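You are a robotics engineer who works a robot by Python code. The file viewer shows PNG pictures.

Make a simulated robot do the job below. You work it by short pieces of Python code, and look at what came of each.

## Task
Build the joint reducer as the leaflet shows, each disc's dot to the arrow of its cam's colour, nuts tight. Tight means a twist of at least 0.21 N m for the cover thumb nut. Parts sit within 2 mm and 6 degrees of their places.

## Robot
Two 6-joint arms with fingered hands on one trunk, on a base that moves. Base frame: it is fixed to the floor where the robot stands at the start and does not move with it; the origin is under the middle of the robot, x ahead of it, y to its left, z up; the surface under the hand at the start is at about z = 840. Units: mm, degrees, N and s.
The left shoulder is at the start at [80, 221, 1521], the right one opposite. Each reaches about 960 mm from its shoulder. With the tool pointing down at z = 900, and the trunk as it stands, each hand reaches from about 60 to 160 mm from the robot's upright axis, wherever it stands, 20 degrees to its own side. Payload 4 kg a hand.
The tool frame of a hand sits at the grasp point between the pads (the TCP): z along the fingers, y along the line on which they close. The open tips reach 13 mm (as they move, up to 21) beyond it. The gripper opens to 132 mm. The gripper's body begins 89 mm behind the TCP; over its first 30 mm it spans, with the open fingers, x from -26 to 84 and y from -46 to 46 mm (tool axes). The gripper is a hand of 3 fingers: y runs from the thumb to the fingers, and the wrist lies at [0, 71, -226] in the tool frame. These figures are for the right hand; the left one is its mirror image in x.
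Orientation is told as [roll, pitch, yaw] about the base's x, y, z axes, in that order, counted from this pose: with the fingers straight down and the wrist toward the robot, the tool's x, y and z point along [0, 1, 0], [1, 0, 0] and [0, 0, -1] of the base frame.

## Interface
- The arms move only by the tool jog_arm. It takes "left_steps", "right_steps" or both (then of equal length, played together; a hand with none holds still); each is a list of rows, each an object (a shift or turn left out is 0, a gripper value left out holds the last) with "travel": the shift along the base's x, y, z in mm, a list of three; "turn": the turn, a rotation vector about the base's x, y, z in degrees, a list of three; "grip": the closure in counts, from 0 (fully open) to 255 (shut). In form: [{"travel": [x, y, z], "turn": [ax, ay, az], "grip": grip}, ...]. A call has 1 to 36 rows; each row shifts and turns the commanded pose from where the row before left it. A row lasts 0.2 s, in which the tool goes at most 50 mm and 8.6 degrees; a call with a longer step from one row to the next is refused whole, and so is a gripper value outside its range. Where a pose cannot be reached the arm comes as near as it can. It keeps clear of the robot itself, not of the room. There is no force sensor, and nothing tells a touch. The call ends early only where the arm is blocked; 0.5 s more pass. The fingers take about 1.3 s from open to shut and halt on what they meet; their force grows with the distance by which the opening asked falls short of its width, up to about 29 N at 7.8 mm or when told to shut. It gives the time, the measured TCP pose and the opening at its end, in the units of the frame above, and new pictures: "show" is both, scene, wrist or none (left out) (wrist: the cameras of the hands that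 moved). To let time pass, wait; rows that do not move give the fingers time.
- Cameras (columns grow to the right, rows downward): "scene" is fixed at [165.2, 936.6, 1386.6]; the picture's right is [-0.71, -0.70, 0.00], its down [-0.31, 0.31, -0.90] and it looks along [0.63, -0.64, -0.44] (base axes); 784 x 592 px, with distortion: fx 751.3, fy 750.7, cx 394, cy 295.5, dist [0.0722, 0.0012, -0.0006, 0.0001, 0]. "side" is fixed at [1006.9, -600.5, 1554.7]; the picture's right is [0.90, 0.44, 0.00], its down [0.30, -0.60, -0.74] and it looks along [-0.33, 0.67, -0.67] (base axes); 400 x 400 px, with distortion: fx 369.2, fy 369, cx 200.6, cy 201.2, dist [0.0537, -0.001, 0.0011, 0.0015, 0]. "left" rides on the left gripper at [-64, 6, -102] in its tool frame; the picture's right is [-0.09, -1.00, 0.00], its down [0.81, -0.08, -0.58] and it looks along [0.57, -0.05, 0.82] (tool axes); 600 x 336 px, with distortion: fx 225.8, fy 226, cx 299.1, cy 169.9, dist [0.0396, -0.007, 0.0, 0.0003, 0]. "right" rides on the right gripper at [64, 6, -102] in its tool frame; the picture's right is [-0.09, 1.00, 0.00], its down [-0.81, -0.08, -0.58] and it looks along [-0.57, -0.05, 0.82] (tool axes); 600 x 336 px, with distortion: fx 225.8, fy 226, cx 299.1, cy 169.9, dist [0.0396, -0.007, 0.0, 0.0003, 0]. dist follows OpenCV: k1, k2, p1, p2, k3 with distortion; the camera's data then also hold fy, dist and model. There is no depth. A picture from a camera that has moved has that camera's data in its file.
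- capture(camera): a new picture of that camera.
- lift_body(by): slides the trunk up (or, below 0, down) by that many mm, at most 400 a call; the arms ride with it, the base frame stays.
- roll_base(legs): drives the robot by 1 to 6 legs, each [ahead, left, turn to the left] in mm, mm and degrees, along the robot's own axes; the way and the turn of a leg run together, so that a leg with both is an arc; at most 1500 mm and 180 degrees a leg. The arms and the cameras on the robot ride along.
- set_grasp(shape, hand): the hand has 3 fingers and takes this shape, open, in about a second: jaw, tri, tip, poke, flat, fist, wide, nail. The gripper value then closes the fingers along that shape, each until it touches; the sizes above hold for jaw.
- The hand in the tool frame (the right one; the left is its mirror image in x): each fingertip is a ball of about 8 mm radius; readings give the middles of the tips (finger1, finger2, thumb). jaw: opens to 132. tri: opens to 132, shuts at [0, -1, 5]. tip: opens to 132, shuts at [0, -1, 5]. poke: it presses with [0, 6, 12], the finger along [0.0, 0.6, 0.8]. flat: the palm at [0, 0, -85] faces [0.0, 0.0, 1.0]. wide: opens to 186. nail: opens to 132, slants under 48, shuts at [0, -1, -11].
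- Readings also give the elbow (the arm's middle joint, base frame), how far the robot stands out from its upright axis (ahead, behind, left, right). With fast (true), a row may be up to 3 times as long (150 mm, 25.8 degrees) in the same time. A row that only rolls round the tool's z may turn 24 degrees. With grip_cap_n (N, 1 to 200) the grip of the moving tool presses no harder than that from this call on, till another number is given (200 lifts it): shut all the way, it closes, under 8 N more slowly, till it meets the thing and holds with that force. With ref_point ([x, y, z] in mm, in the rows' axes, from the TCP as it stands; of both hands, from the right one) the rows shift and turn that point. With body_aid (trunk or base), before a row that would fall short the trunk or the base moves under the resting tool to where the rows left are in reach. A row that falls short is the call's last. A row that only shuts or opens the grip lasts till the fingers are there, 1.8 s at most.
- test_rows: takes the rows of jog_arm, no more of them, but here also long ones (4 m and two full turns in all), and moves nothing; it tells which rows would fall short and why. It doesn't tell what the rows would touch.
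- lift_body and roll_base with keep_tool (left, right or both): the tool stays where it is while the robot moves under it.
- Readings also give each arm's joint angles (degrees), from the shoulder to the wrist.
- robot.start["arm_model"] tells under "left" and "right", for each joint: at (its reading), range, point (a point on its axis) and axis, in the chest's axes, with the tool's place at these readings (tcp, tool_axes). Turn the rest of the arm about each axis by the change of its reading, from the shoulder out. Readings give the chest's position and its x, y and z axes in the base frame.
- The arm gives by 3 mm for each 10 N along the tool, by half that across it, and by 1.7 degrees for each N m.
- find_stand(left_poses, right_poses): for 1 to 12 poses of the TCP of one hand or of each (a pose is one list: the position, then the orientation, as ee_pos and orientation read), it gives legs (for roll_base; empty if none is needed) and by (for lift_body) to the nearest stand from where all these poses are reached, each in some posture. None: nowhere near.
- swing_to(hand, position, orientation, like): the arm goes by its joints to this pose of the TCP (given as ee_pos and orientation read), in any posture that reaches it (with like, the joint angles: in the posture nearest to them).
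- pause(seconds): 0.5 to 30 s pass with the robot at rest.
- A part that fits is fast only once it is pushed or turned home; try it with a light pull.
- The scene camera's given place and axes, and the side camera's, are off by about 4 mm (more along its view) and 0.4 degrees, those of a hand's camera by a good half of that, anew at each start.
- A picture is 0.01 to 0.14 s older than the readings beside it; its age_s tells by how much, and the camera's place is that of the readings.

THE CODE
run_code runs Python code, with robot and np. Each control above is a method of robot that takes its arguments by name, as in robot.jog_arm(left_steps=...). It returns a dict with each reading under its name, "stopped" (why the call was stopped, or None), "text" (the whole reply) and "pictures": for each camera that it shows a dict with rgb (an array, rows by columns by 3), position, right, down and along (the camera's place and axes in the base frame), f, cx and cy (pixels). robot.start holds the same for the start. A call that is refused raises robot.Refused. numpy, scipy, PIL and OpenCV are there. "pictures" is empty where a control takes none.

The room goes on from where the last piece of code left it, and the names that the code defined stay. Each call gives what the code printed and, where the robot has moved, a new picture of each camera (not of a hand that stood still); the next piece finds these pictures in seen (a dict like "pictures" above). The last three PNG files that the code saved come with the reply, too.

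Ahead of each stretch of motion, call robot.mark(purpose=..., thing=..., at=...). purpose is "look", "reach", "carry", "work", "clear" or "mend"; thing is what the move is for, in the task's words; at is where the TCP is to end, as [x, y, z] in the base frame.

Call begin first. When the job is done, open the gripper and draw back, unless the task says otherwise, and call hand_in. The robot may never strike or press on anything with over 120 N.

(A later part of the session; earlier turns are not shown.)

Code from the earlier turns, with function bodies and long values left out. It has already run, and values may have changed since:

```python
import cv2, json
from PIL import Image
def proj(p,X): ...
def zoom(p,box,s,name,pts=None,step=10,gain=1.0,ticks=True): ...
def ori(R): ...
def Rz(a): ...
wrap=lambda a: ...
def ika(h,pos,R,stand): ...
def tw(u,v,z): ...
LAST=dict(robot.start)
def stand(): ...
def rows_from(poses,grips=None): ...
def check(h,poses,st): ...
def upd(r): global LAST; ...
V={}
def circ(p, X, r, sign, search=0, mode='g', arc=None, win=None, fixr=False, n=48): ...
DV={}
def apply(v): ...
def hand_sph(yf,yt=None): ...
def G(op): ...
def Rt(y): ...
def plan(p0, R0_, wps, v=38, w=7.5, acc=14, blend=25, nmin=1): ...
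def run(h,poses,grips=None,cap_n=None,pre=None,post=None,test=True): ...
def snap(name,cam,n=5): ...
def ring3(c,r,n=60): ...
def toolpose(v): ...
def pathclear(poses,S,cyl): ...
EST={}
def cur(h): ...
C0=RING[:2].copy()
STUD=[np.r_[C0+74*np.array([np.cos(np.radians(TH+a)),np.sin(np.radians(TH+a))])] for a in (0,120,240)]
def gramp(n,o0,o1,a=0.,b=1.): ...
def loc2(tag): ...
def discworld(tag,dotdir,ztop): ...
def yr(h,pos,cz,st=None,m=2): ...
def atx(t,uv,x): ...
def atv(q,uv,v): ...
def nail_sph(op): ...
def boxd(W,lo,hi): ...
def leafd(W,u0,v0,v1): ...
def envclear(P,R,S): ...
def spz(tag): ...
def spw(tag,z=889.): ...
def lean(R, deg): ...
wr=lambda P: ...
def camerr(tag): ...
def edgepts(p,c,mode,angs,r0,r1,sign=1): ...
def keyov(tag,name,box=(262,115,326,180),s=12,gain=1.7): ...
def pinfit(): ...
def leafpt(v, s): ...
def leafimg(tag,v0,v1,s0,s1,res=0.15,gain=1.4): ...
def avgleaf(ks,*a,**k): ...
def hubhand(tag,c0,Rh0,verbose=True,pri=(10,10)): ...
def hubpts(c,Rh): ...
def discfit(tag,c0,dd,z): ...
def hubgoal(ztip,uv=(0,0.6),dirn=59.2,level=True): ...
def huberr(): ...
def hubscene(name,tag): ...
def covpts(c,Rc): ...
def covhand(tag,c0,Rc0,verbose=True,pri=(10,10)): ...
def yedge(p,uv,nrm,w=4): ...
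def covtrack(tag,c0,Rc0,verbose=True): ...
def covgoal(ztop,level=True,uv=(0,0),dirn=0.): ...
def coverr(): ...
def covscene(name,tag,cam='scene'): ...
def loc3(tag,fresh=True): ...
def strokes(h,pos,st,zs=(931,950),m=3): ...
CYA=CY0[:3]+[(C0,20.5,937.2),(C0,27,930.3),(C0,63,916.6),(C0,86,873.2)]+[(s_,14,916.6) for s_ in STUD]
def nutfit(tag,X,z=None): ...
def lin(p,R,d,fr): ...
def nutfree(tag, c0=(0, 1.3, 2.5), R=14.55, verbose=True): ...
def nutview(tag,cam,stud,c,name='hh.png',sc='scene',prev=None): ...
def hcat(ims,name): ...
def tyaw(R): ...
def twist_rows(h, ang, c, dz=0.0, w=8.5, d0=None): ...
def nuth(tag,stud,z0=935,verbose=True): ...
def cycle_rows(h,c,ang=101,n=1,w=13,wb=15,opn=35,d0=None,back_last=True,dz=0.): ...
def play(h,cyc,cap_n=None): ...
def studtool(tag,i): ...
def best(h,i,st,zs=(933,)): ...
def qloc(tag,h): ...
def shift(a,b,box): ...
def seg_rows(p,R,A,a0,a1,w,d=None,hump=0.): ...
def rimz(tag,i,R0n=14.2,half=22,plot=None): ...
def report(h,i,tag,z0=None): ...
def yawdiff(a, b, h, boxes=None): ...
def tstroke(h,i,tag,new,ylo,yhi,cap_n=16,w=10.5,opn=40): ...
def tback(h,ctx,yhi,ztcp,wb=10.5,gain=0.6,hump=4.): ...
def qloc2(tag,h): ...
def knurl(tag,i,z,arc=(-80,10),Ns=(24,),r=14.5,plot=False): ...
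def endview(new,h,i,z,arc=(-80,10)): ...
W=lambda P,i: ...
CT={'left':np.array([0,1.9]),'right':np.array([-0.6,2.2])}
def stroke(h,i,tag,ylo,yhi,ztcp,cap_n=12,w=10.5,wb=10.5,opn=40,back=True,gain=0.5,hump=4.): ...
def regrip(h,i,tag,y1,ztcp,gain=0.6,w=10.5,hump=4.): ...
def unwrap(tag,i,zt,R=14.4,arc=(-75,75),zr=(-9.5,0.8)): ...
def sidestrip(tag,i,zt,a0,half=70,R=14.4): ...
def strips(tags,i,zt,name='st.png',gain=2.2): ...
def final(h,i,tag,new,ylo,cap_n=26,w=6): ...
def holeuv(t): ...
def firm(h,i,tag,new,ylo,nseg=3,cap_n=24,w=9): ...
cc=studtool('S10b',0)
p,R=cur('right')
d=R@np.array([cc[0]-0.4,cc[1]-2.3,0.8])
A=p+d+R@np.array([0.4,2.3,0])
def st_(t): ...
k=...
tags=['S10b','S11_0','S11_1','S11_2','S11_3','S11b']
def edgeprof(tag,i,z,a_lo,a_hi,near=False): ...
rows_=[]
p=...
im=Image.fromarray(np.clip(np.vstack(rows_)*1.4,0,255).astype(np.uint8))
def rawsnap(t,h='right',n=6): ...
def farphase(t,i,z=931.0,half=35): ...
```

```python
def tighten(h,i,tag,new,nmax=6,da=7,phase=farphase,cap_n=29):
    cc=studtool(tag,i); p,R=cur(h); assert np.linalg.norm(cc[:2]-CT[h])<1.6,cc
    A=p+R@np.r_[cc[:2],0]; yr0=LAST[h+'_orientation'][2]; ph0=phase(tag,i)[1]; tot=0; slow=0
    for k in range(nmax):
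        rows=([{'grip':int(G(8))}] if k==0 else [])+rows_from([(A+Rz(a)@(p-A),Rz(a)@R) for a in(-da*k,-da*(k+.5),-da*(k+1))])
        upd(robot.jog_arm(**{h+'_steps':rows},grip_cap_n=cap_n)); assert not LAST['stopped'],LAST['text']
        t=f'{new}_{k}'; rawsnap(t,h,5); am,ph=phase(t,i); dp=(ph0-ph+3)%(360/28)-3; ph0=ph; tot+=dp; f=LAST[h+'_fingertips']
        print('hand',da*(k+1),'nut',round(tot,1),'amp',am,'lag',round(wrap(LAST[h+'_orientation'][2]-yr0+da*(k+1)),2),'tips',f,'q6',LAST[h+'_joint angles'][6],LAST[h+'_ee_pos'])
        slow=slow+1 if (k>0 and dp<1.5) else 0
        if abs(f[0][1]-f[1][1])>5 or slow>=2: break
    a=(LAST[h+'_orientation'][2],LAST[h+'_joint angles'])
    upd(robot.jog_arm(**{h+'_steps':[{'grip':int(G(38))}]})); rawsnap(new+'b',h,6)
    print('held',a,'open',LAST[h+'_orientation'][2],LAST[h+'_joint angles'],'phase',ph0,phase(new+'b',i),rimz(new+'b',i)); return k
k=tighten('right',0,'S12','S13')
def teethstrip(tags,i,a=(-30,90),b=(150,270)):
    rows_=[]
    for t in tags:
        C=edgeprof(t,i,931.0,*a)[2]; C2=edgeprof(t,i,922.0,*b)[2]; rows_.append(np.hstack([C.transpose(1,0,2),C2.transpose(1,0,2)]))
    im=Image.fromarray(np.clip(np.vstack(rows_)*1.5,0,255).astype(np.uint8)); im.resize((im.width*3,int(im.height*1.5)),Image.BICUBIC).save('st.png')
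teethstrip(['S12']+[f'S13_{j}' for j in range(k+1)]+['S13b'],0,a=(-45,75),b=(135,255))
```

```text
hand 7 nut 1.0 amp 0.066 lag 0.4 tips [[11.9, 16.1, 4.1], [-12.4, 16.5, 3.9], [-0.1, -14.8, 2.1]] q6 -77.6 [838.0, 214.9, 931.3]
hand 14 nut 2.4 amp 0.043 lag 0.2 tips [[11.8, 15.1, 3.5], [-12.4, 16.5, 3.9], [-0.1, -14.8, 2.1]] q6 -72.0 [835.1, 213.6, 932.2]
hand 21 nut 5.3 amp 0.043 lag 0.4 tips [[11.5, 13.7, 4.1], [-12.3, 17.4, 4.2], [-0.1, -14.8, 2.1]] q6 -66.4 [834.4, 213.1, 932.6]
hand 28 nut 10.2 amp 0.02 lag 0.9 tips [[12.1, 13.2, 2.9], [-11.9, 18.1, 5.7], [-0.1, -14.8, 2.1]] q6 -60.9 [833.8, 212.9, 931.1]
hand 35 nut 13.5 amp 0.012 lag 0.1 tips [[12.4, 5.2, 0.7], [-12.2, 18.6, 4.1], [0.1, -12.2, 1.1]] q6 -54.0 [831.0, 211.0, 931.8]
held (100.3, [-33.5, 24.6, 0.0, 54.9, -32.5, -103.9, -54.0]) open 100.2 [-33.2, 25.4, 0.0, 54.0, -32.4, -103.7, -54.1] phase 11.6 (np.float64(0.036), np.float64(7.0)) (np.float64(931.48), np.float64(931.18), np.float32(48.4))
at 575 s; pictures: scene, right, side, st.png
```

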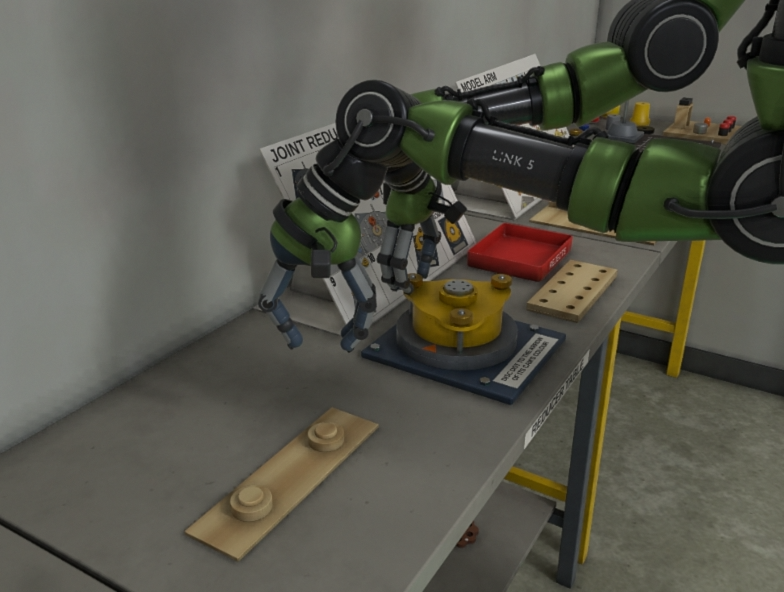

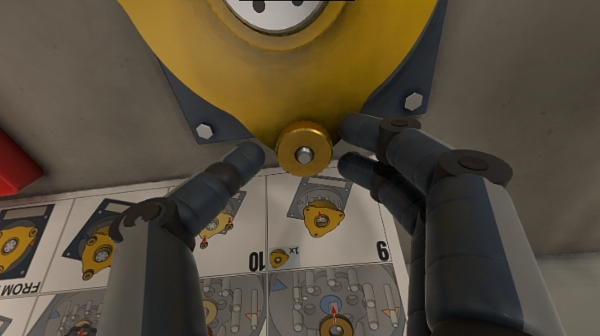

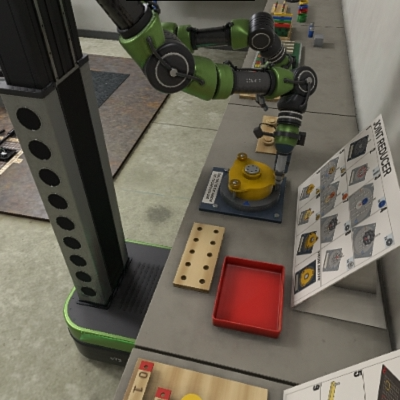

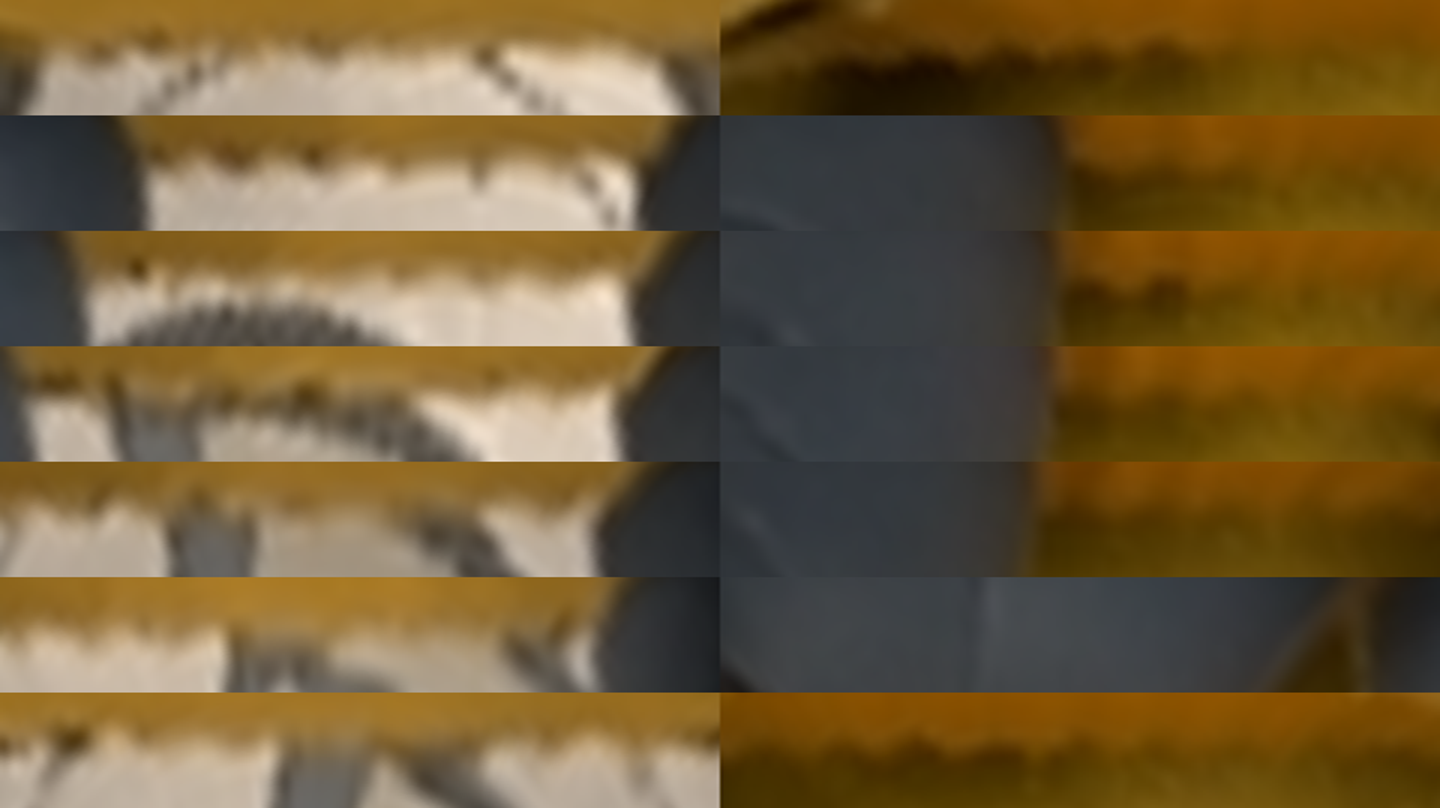

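```python
def hop(h,i,yaw,zend=936.0,zup=966):
    p,R=cur(h); R2=Rt(yaw); tgt=np.r_[STUD[i],zend]-R2@np.r_[CT[h],0]; dy=wrap(yaw-tyaw(R)); Rm=lambda f:Rz(dy*f)@R
    poses=plan(p,R,[(np.r_[p[:2],zup],Rm(0.08)),(np.r_[tgt[:2],zup],Rz(-dy*0.05)@R2),(tgt,R2)],v=24,w=8,acc=7,blend=16)
    cy=[c for j,c in enumerate(CYA) if j>2]+[(s,14.55,935) for s in STUD]; pc=pathclear(poses,hand_sph(29.5),cy)
    print(len(poses),check(h,poses,stand()),pc.min().round(1),np.array([ika(h,a,b,stand())[0][4:] for a,b in poses]).round(0).T)
    assert pc.min()>4 and set(check(h,poses,stand()))=={'.'}
    robot.mark(purpose='reach',thing='thumb nut',at=[float(x) for x in tgt])
    gr=[None]*len(poses); gr[2]=G(42); run(h,poses,gr)
EST.pop('right',None)
hop('right',1,200); report('right',1,'T1'); print(farphase('T1',1))
```

```text
19 ................... 5.2 [[-103. -104. -104. -104. -102.  -99.  -95.  -92.  -88.  -84.  -80.  -76.  -72.  -68.  -65.  -62.  -57.  -55.  -53.]
 [ -54.  -56.  -60.  -66.  -72.  -78.  -84.  -89.  -95. -101. -106. -112. -118. -125. -132. -140. -145. -147. -148.]]
right at [714.  254.1 936.5] err [ 0.02 -1.39  0.5 ] rot [ 0.08  0.05 -0.3 ] open 41.7 chest 1582.5 t 579.5
T1 t 579.5 tcp z 935.86 yaw 199.6 stud in tool [0.09 2.75 0.78] nut z [931.88, 931.52, 22.5] open 41.7
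(np.float64(0.024), np.float64(9.9))
at 579 s; pictures: scene, right, side
```

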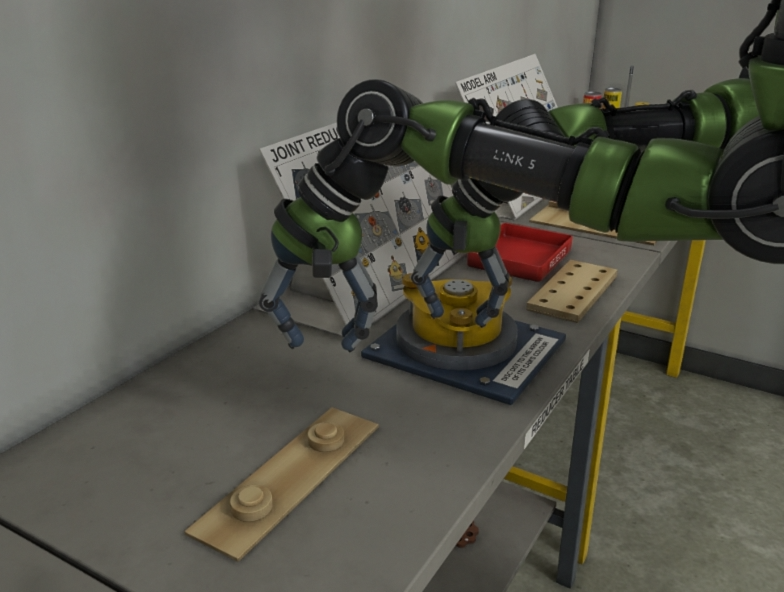

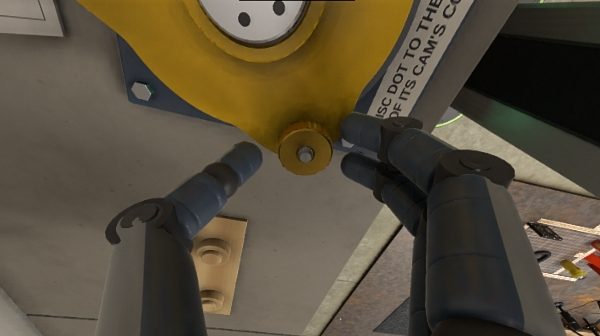

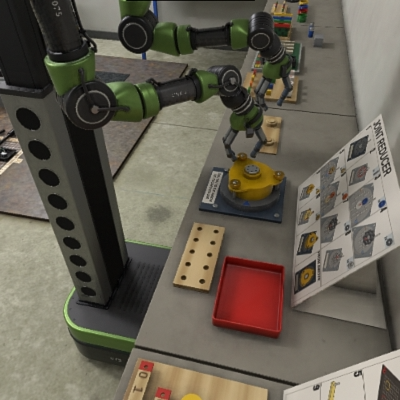

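```python
def tighten2(h,i,tag,new,angs=(14,21,28,35),z=932.9,cap_n=29,ct=(0.6,2.3)):
    cc=studtool(tag,i); p,R=cur(h); P_=toolpose(tag)[0]; d=R@np.r_[cc[:2]-ct,0]*0.85; d[2]=z-P_[2]; assert np.linalg.norm(d)<5.5,d
    p=p+d; A=p+R@np.r_[ct,0]; yr0=LAST[h+'_orientation'][2]; a0=0
    robot.mark(purpose='work',thing='thumb nut',at=[float(x) for x in p])
    for k,a1 in enumerate(angs):
        n=int(np.ceil((a1-a0)/3.6))
        rows=([{'travel':[float(x) for x in d*0.6]},{'travel':[float(x) for x in d*0.4]},{'grip':int(G(8))}] if k==0 else [])+rows_from([(A+Rz(-a)@(p-A),Rz(-a)@R) for a in np.linspace(a0,a1,n+1)]); a0=a1
        upd(robot.jog_arm(**{h+'_steps':rows},grip_cap_n=cap_n)); assert not LAST['stopped'],LAST['text']
        t=f'{new}_{k}'; rawsnap(t,h,5); f=LAST[h+'_fingertips']
        print('hand',a1,'phase',farphase(t,i),'lag',round(wrap(LAST[h+'_orientation'][2]-yr0+a1),2),'tips',f,'q6',LAST[h+'_joint angles'][6],LAST[h+'_ee_pos'])
        if abs(f[0][1]-f[1][1])>3.5: break
    a=(LAST[h+'_orientation'][2],LAST[h+'_joint angles'])
    upd(robot.jog_arm(**{h+'_steps':[{'grip':int(G(40))}]})); rawsnap(new+'b',h,6)
    print('held',a,'open',LAST[h+'_orientation'][2],LAST[h+'_joint angles'],'phase',farphase(new+'b',i),rimz(new+'b',i)); return k
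k=tighten2('right',1,'T1','T2')
teethstrip(['T1']+[f'T2_{j}' for j in range(k+1)]+['T2b'],1,a=(50,170),b=(230,350))
```

```text
hand 14 phase (np.float64(0.03), np.float64(10.1)) lag 0.6 tips [[12.1, 16.6, 3.7], [-12.4, 17.9, 5.5], [-0.9, -17.7, 2.8]] q6 -130.5 [715.1, 253.8, 933.4]
hand 21 phase (np.float64(0.052), np.float64(10.0)) lag 0.5 tips [[12.3, 15.9, 3.6], [-12.4, 18.3, 5.3], [-0.3, -17.0, 3.3]] q6 -122.8 [714.3, 251.3, 933.4]
hand 28 phase (np.float64(0.05), np.float64(10.1)) lag 0.8 tips [[11.5, 15.3, 3.9], [-12.4, 18.3, 5.3], [-0.3, -17.0, 3.3]] q6 -115.9 [714.9, 251.8, 933.6]
hand 35 phase (np.float64(0.025), np.float64(10.3)) lag 1.2 tips [[12.1, 15.9, 3.4], [-12.4, 18.3, 5.3], [-0.4, -18.0, 3.1]] q6 -109.7 [714.7, 252.0, 934.5]
held (179.3, [-49.3, 2.6, 0.0, 85.5, -37.2, -72.2, -109.7]) open 178.5 [-49.5, 2.8, 0.0, 85.3, -37.4, -72.7, -109.0] phase (np.float64(0.03), np.float64(10.3)) (np.float64(931.38), np.float64(931.33), np.float32(8.1))
at 586 s; pictures: scene, right, side, st.png
```

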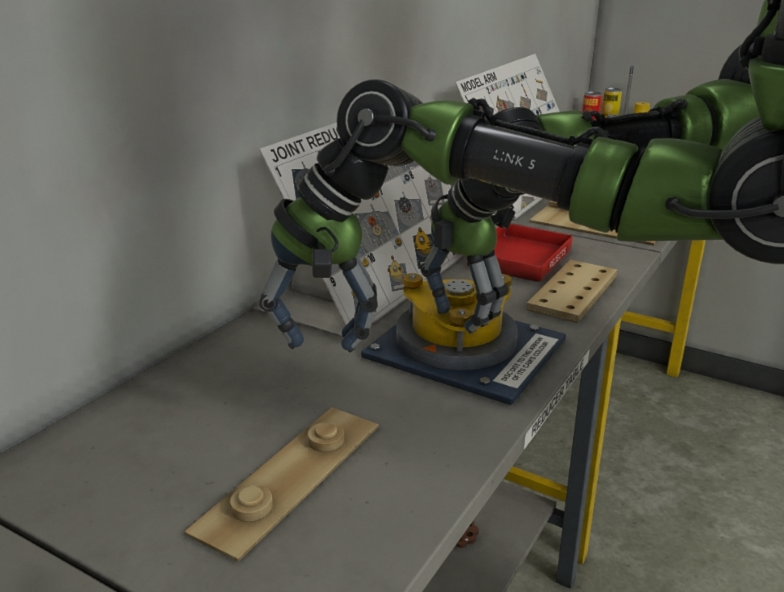

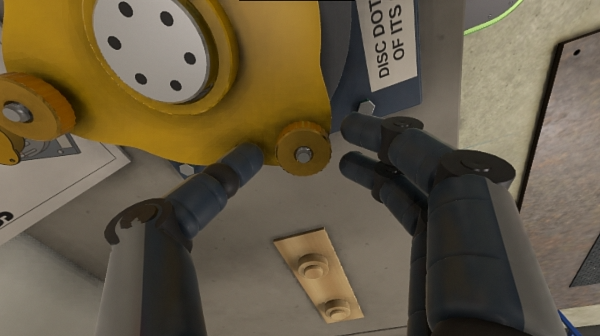

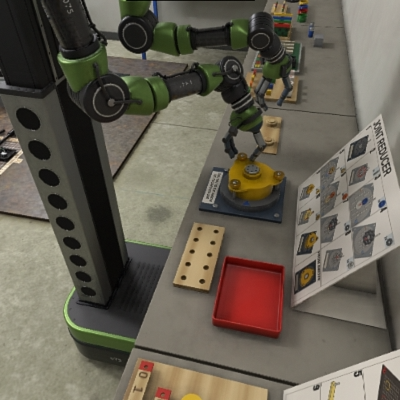

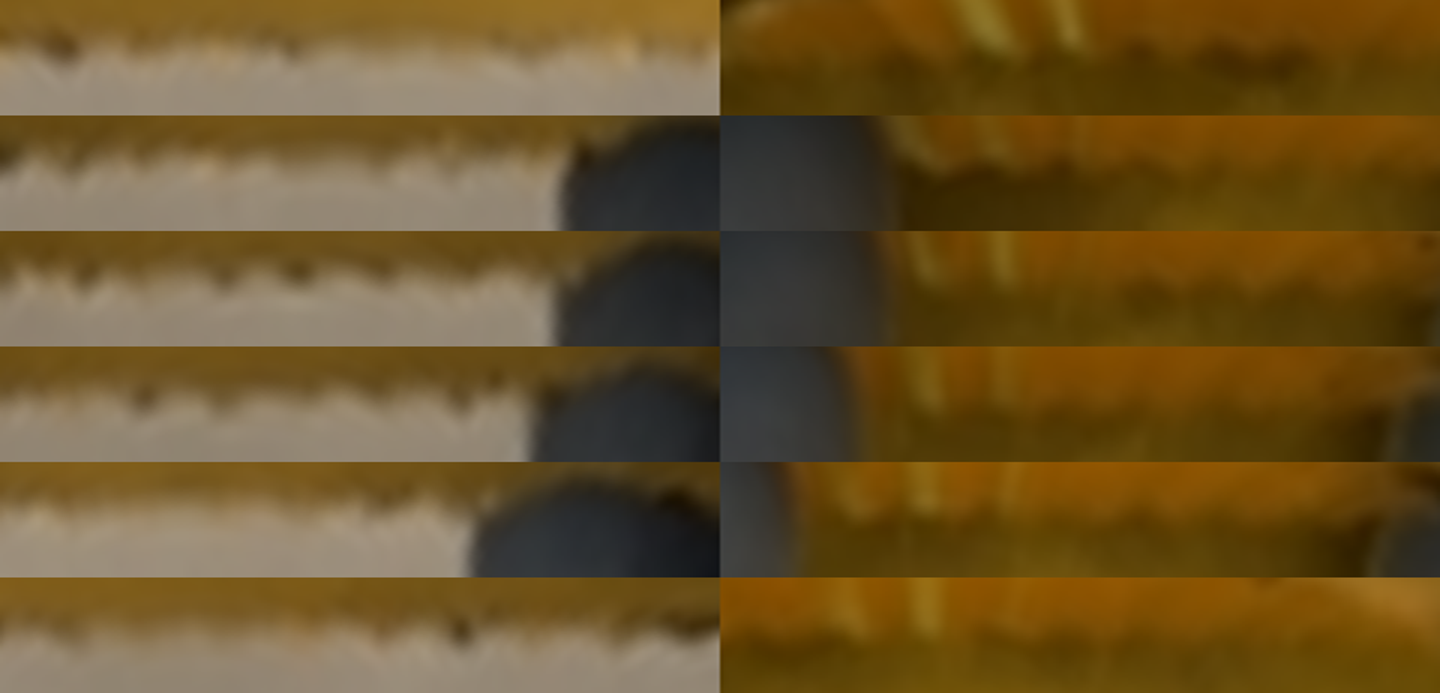

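```python
EST.pop('right',None)
hop('right',2,178,zup=962); report('right',2,'U1')
```

```text
12 ............ 4.8 [[ -73.  -73.  -74.  -75.  -72.  -70.  -67.  -65.  -62.  -59.  -57.  -56.]
 [-109. -110. -111. -114. -118. -122. -127. -131. -136. -139. -138. -138.]]
right at [743.8 130.6 936.2] err [-0.35  0.55  0.2 ] rot [ 0.02 -0.1  -0.2 ] open 42.4 chest 1582.5 t 588.4
U1 t 588.4 tcp z 937.27 yaw 177.9 stud in tool [1.22 3.6  2.18] nut z [931.72, 931.66, 16.399999618530273] open 42.4
at 588 s; pictures: scene, right, side
```

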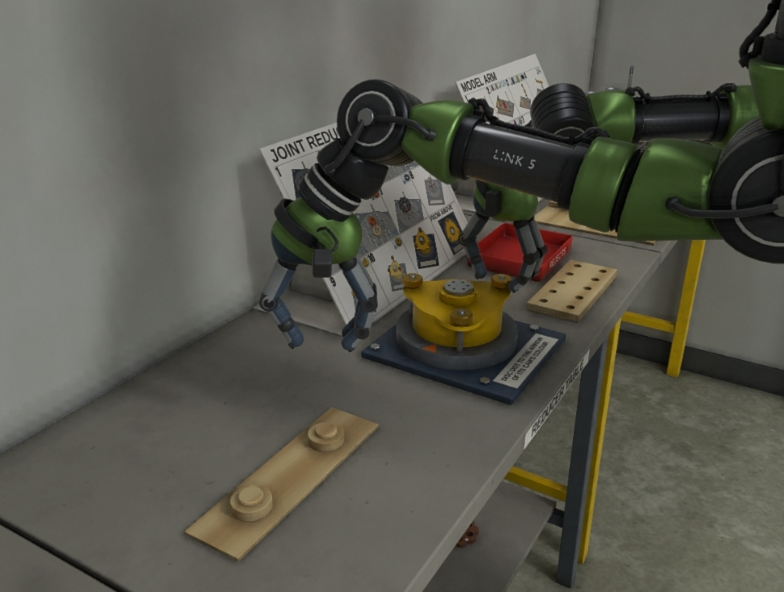

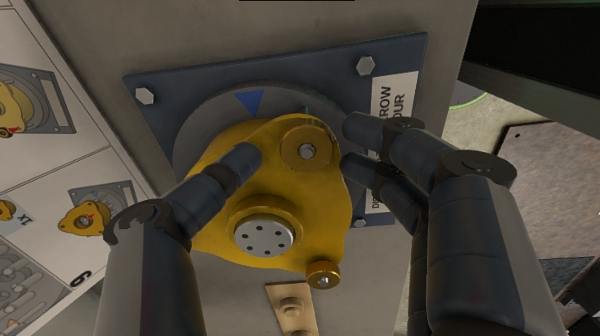

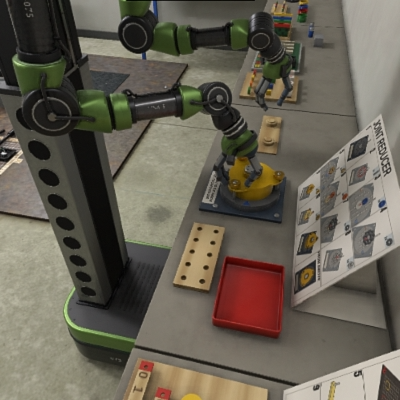

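```python
k=tighten2('right',2,'U1','U2',angs=(9,16,23,30),z=933.1)
teethstrip(['U1']+[f'U2_{j}' for j in range(k+1)]+['U2b'],2,a=(25,145),b=(205,325))
```

```text
hand 9 phase (np.float64(0.004), np.float64(8.0)) lag 0.7 tips [[12.1, 17.2, 4.9], [-12.1, 17.1, 5.1], [0.1, -18.0, 1.8]] q6 -127.5 [743.3, 128.7, 930.8]
hand 16 phase (np.float64(0.034), np.float64(3.4)) lag 0.2 tips [[11.7, 14.2, 3.5], [-12.5, 15.7, 3.9], [-0.7, -14.3, 1.1]] q6 -119.6 [745.4, 128.8, 931.4]
hand 23 phase (np.float64(0.01), np.float64(9.9)) lag 0.6 tips [[11.7, 14.2, 3.5], [-12.5, 15.7, 3.9], [0.8, -15.5, 1.2]] q6 -112.7 [744.7, 128.2, 932.2]
hand 30 phase (np.float64(0.012), np.float64(3.6)) lag 0.4 tips [[12.6, 13.1, 2.9], [-11.7, 16.1, 4.9], [-0.6, -14.9, 2.6]] q6 -106.4 [743.0, 126.0, 932.3]
held (161.6, [-35.5, -8.2, 0.0, 96.6, -37.9, -74.3, -106.4]) open 161.2 [-35.5, -8.0, 0.0, 96.5, -38.0, -74.6, -106.1] phase (np.float64(0.018), np.float64(7.6)) (np.float64(932.02), np.float64(931.66), np.float32(22.3))
at 597 s; pictures: scene, right, side, st.png
```

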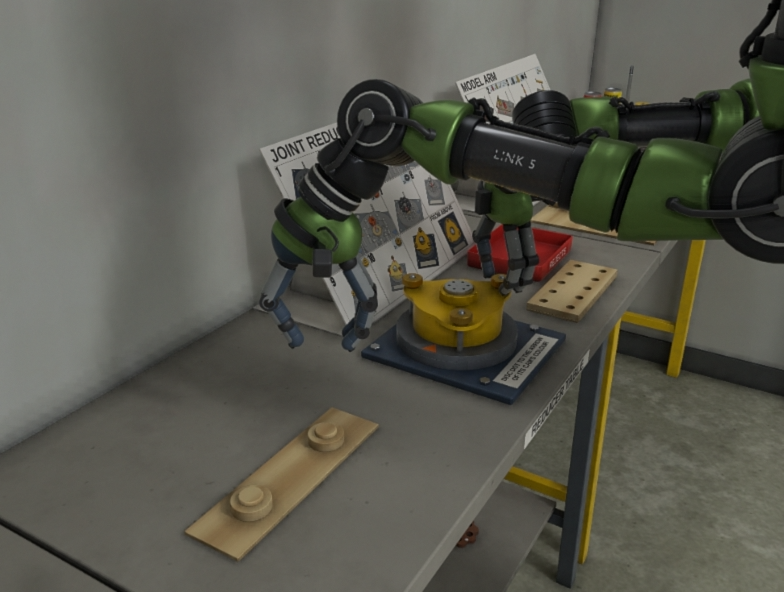

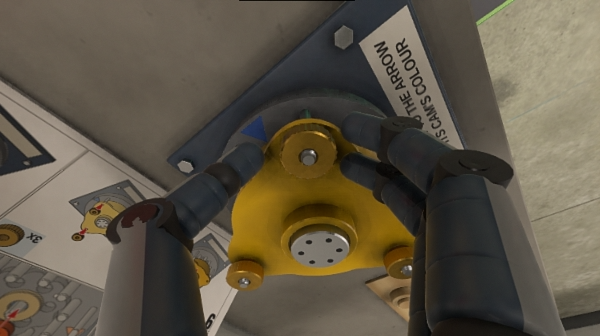

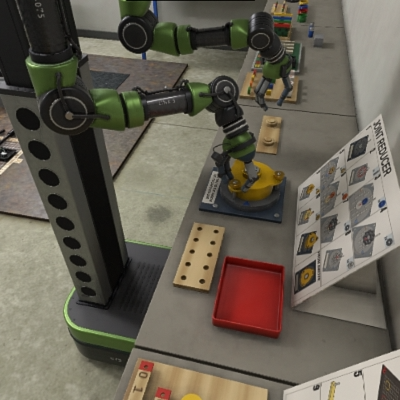

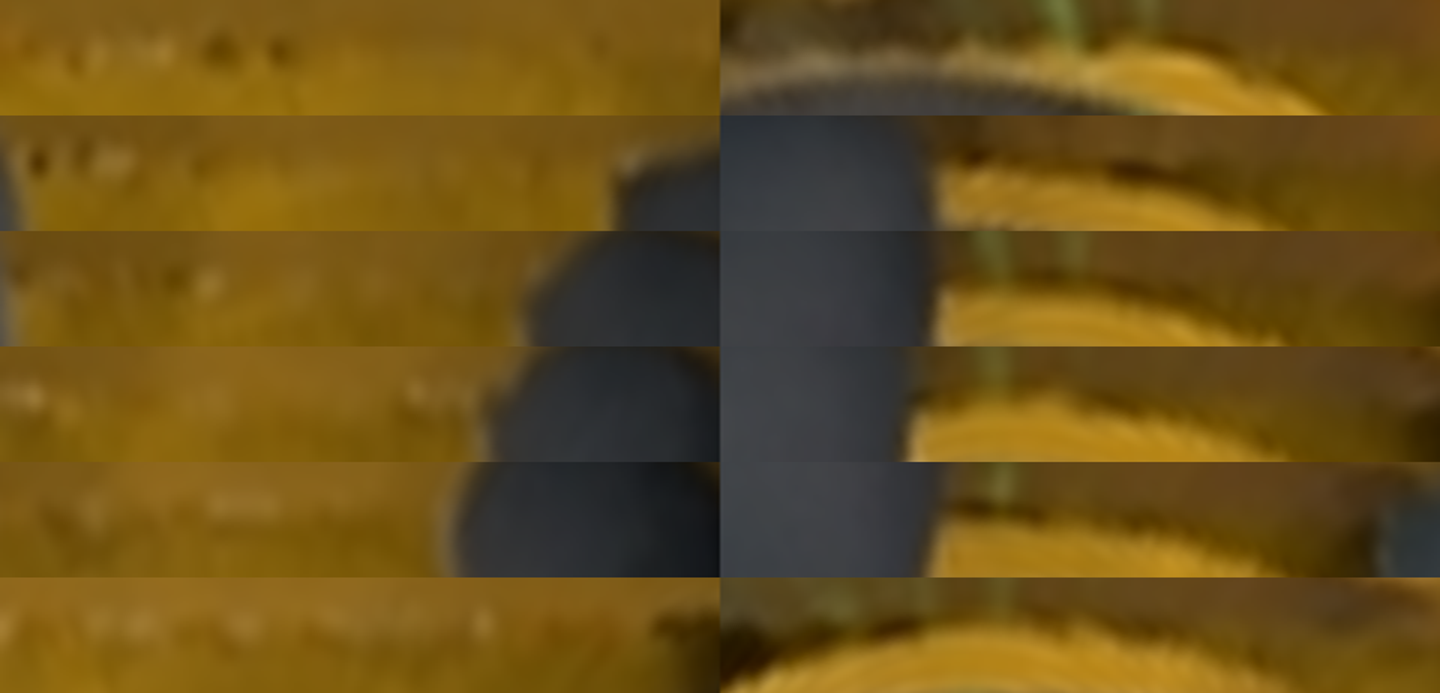

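```python
EST.pop('right',None); p,R=cur('right'); tgt=tw(-70,-250,1010)
poses=plan(p,R,[(p+[0,0,45],None),(tgt,Rt(135))],v=30,acc=8,blend=22)
cy=[c for j,c in enumerate(CYA) if j>2]+[(s,14.55,935) for s in STUD]; print(len(poses),check('right',poses,stand()),pathclear(poses,hand_sph(29),cy).round(0)[:20])
assert set(check('right',poses,stand()))=={'.'}
robot.mark(purpose='clear',thing='thumb nut',at=[float(x) for x in tgt])
run('right',poses,gramp(len(poses),40,100,0.35,0.9))
snap('fin','scene',12); snap('find','side',12)
pts=np.vstack([ring3(np.r_[s,931.2],14.55,20) for s in STUD]+[ring3(np.r_[C0,937.2],20.5,24),ring3(np.r_[C0,930.3],26.7,24)])
hcat([zoom(V['fin'],(385,255,535,375),6.4,None,gain=1.9,pts=proj(V['fin'],pts)),zoom(V['find'],(205,135,300,220),9,None,gain=1.4,pts=proj(V['find'],pts))],'sc.png')
first=robot.start['pictures']; print(first.keys())
hcat([zoom(first['side']['rgb'],(0,0,400,400),2.2,None,gain=1.2,step=50),zoom(V['find'],(0,0,400,400),2.2,None,gain=1.2,step=50)],'sd.png')
hcat([zoom(first['scene']['rgb'],(100,40,784,592),1.35,None,gain=1.4,step=50),zoom(V['fin'],(100,40,784,592),1.35,None,gain=1.4,step=50)],'ov.png')
```

```text
12 ............ [ 5.  5.  5.  5.  5.  6.  8. 10. 14. 18. 22. 27. 29. 31. 34. 37. 39. 42. 45. 49.]
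right at [ 751.3  -56.8 1007.8] err [-1.65  2.5  -2.2 ] rot [ 0. -0.  0.] open 99.4 chest 1582.6 t 600.0
dict_keys(['scene', 'right', 'left', 'side'])
at 600 s; pictures: scene, right, side, sc.png, sd.png, ov.png
```

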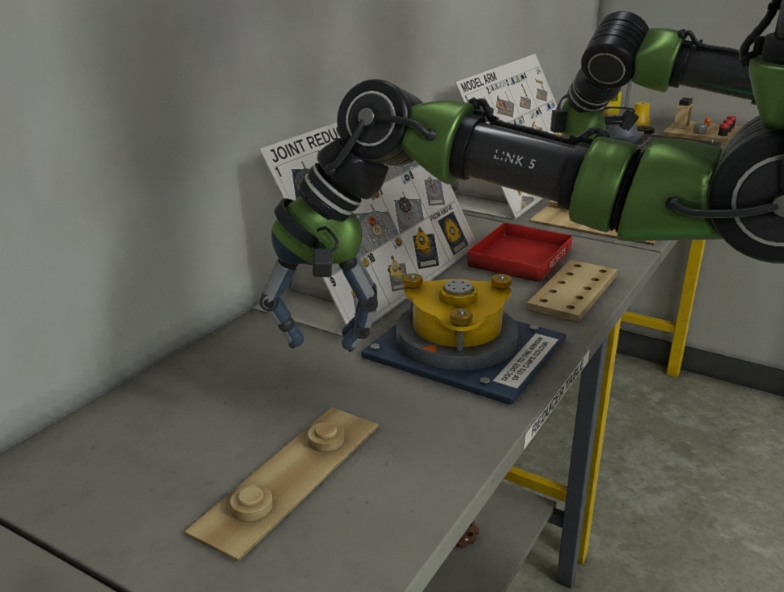

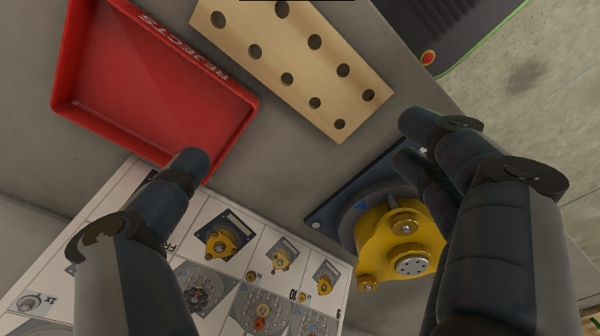

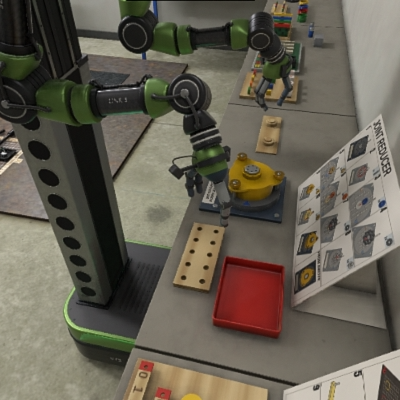

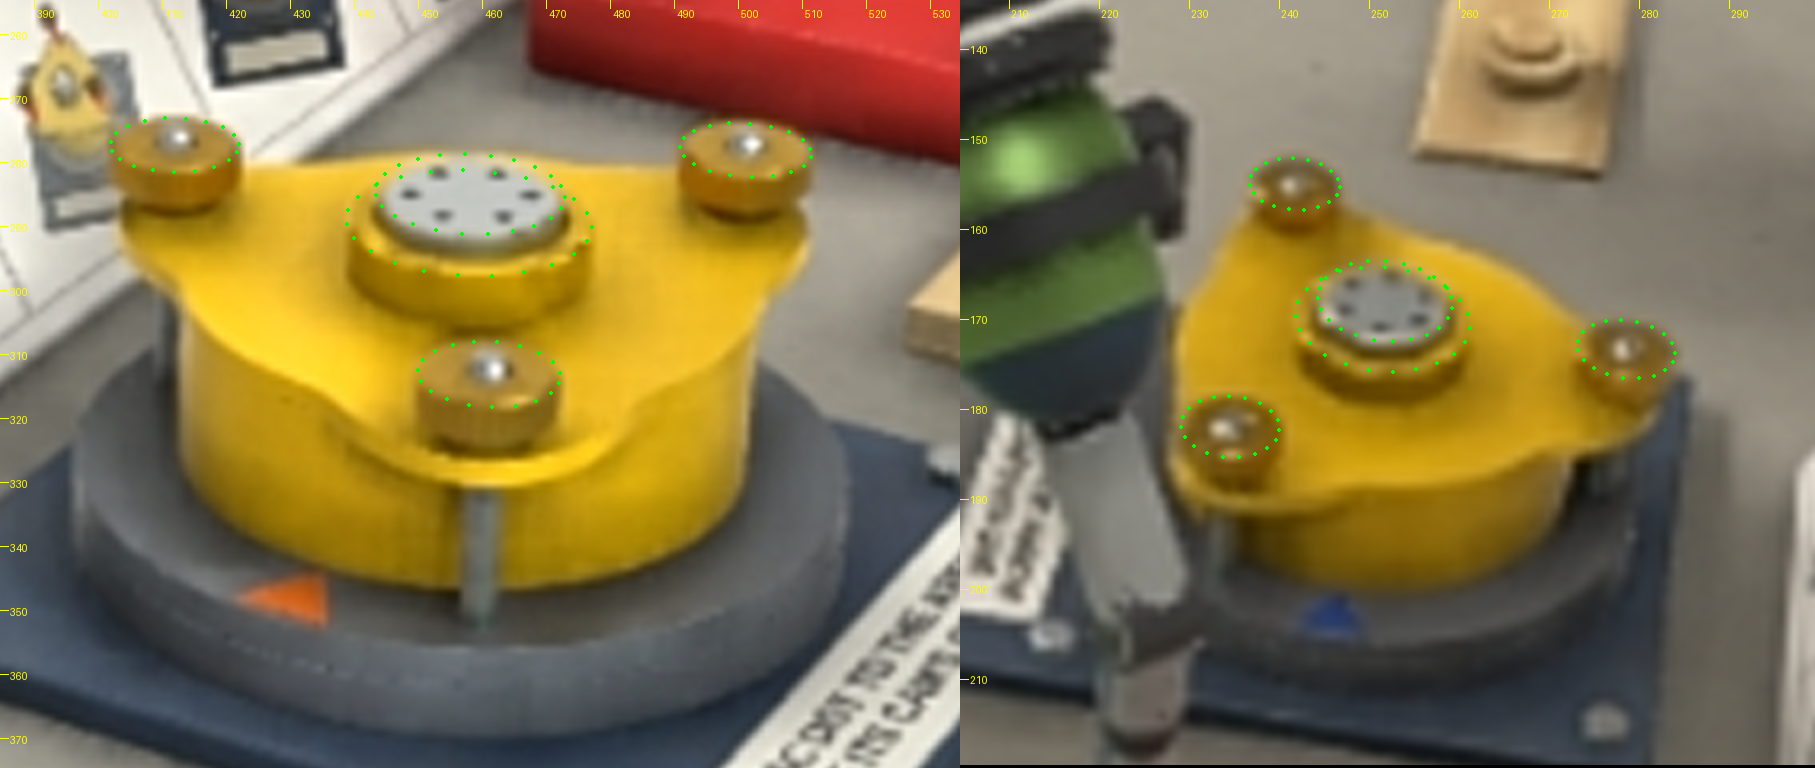

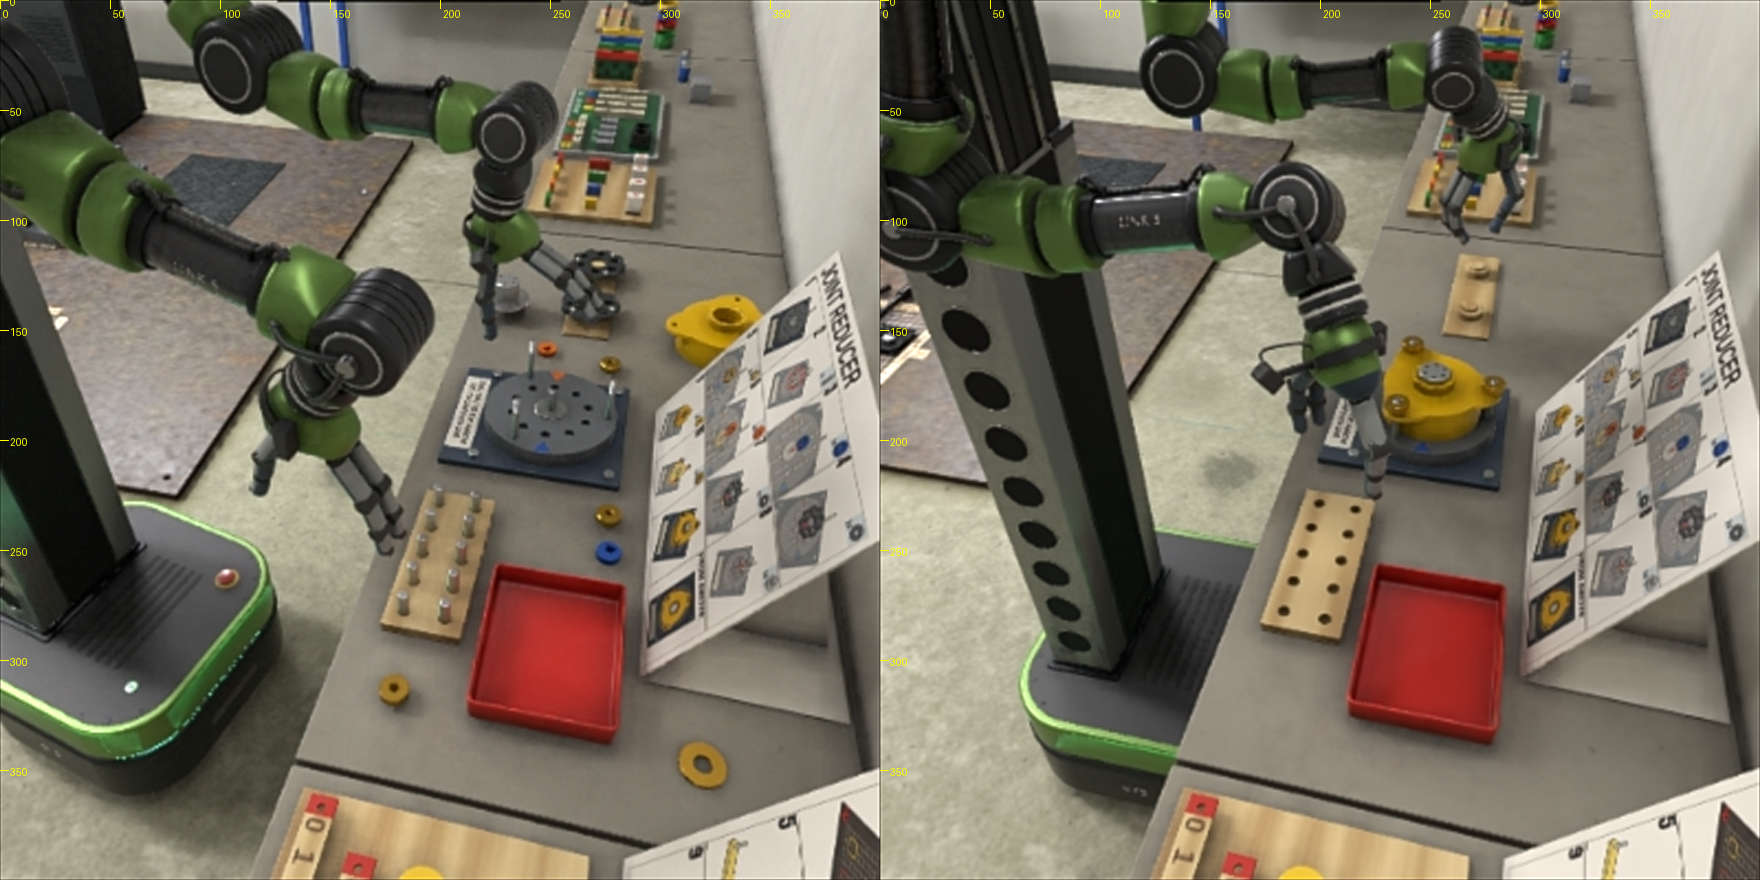

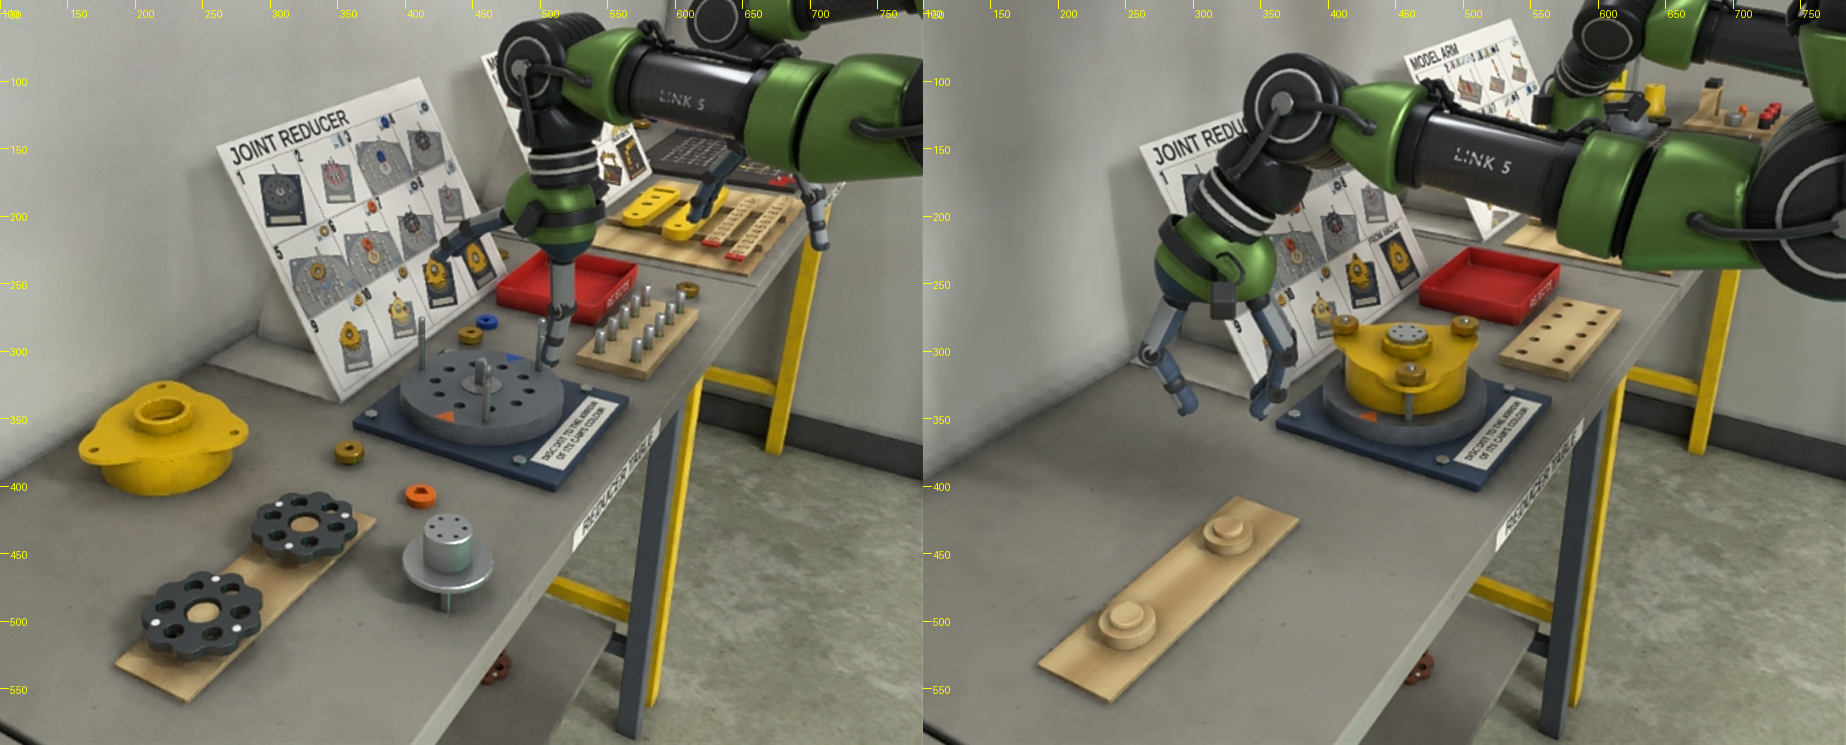

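Request:
hand_in()

```text
Handed in.
```

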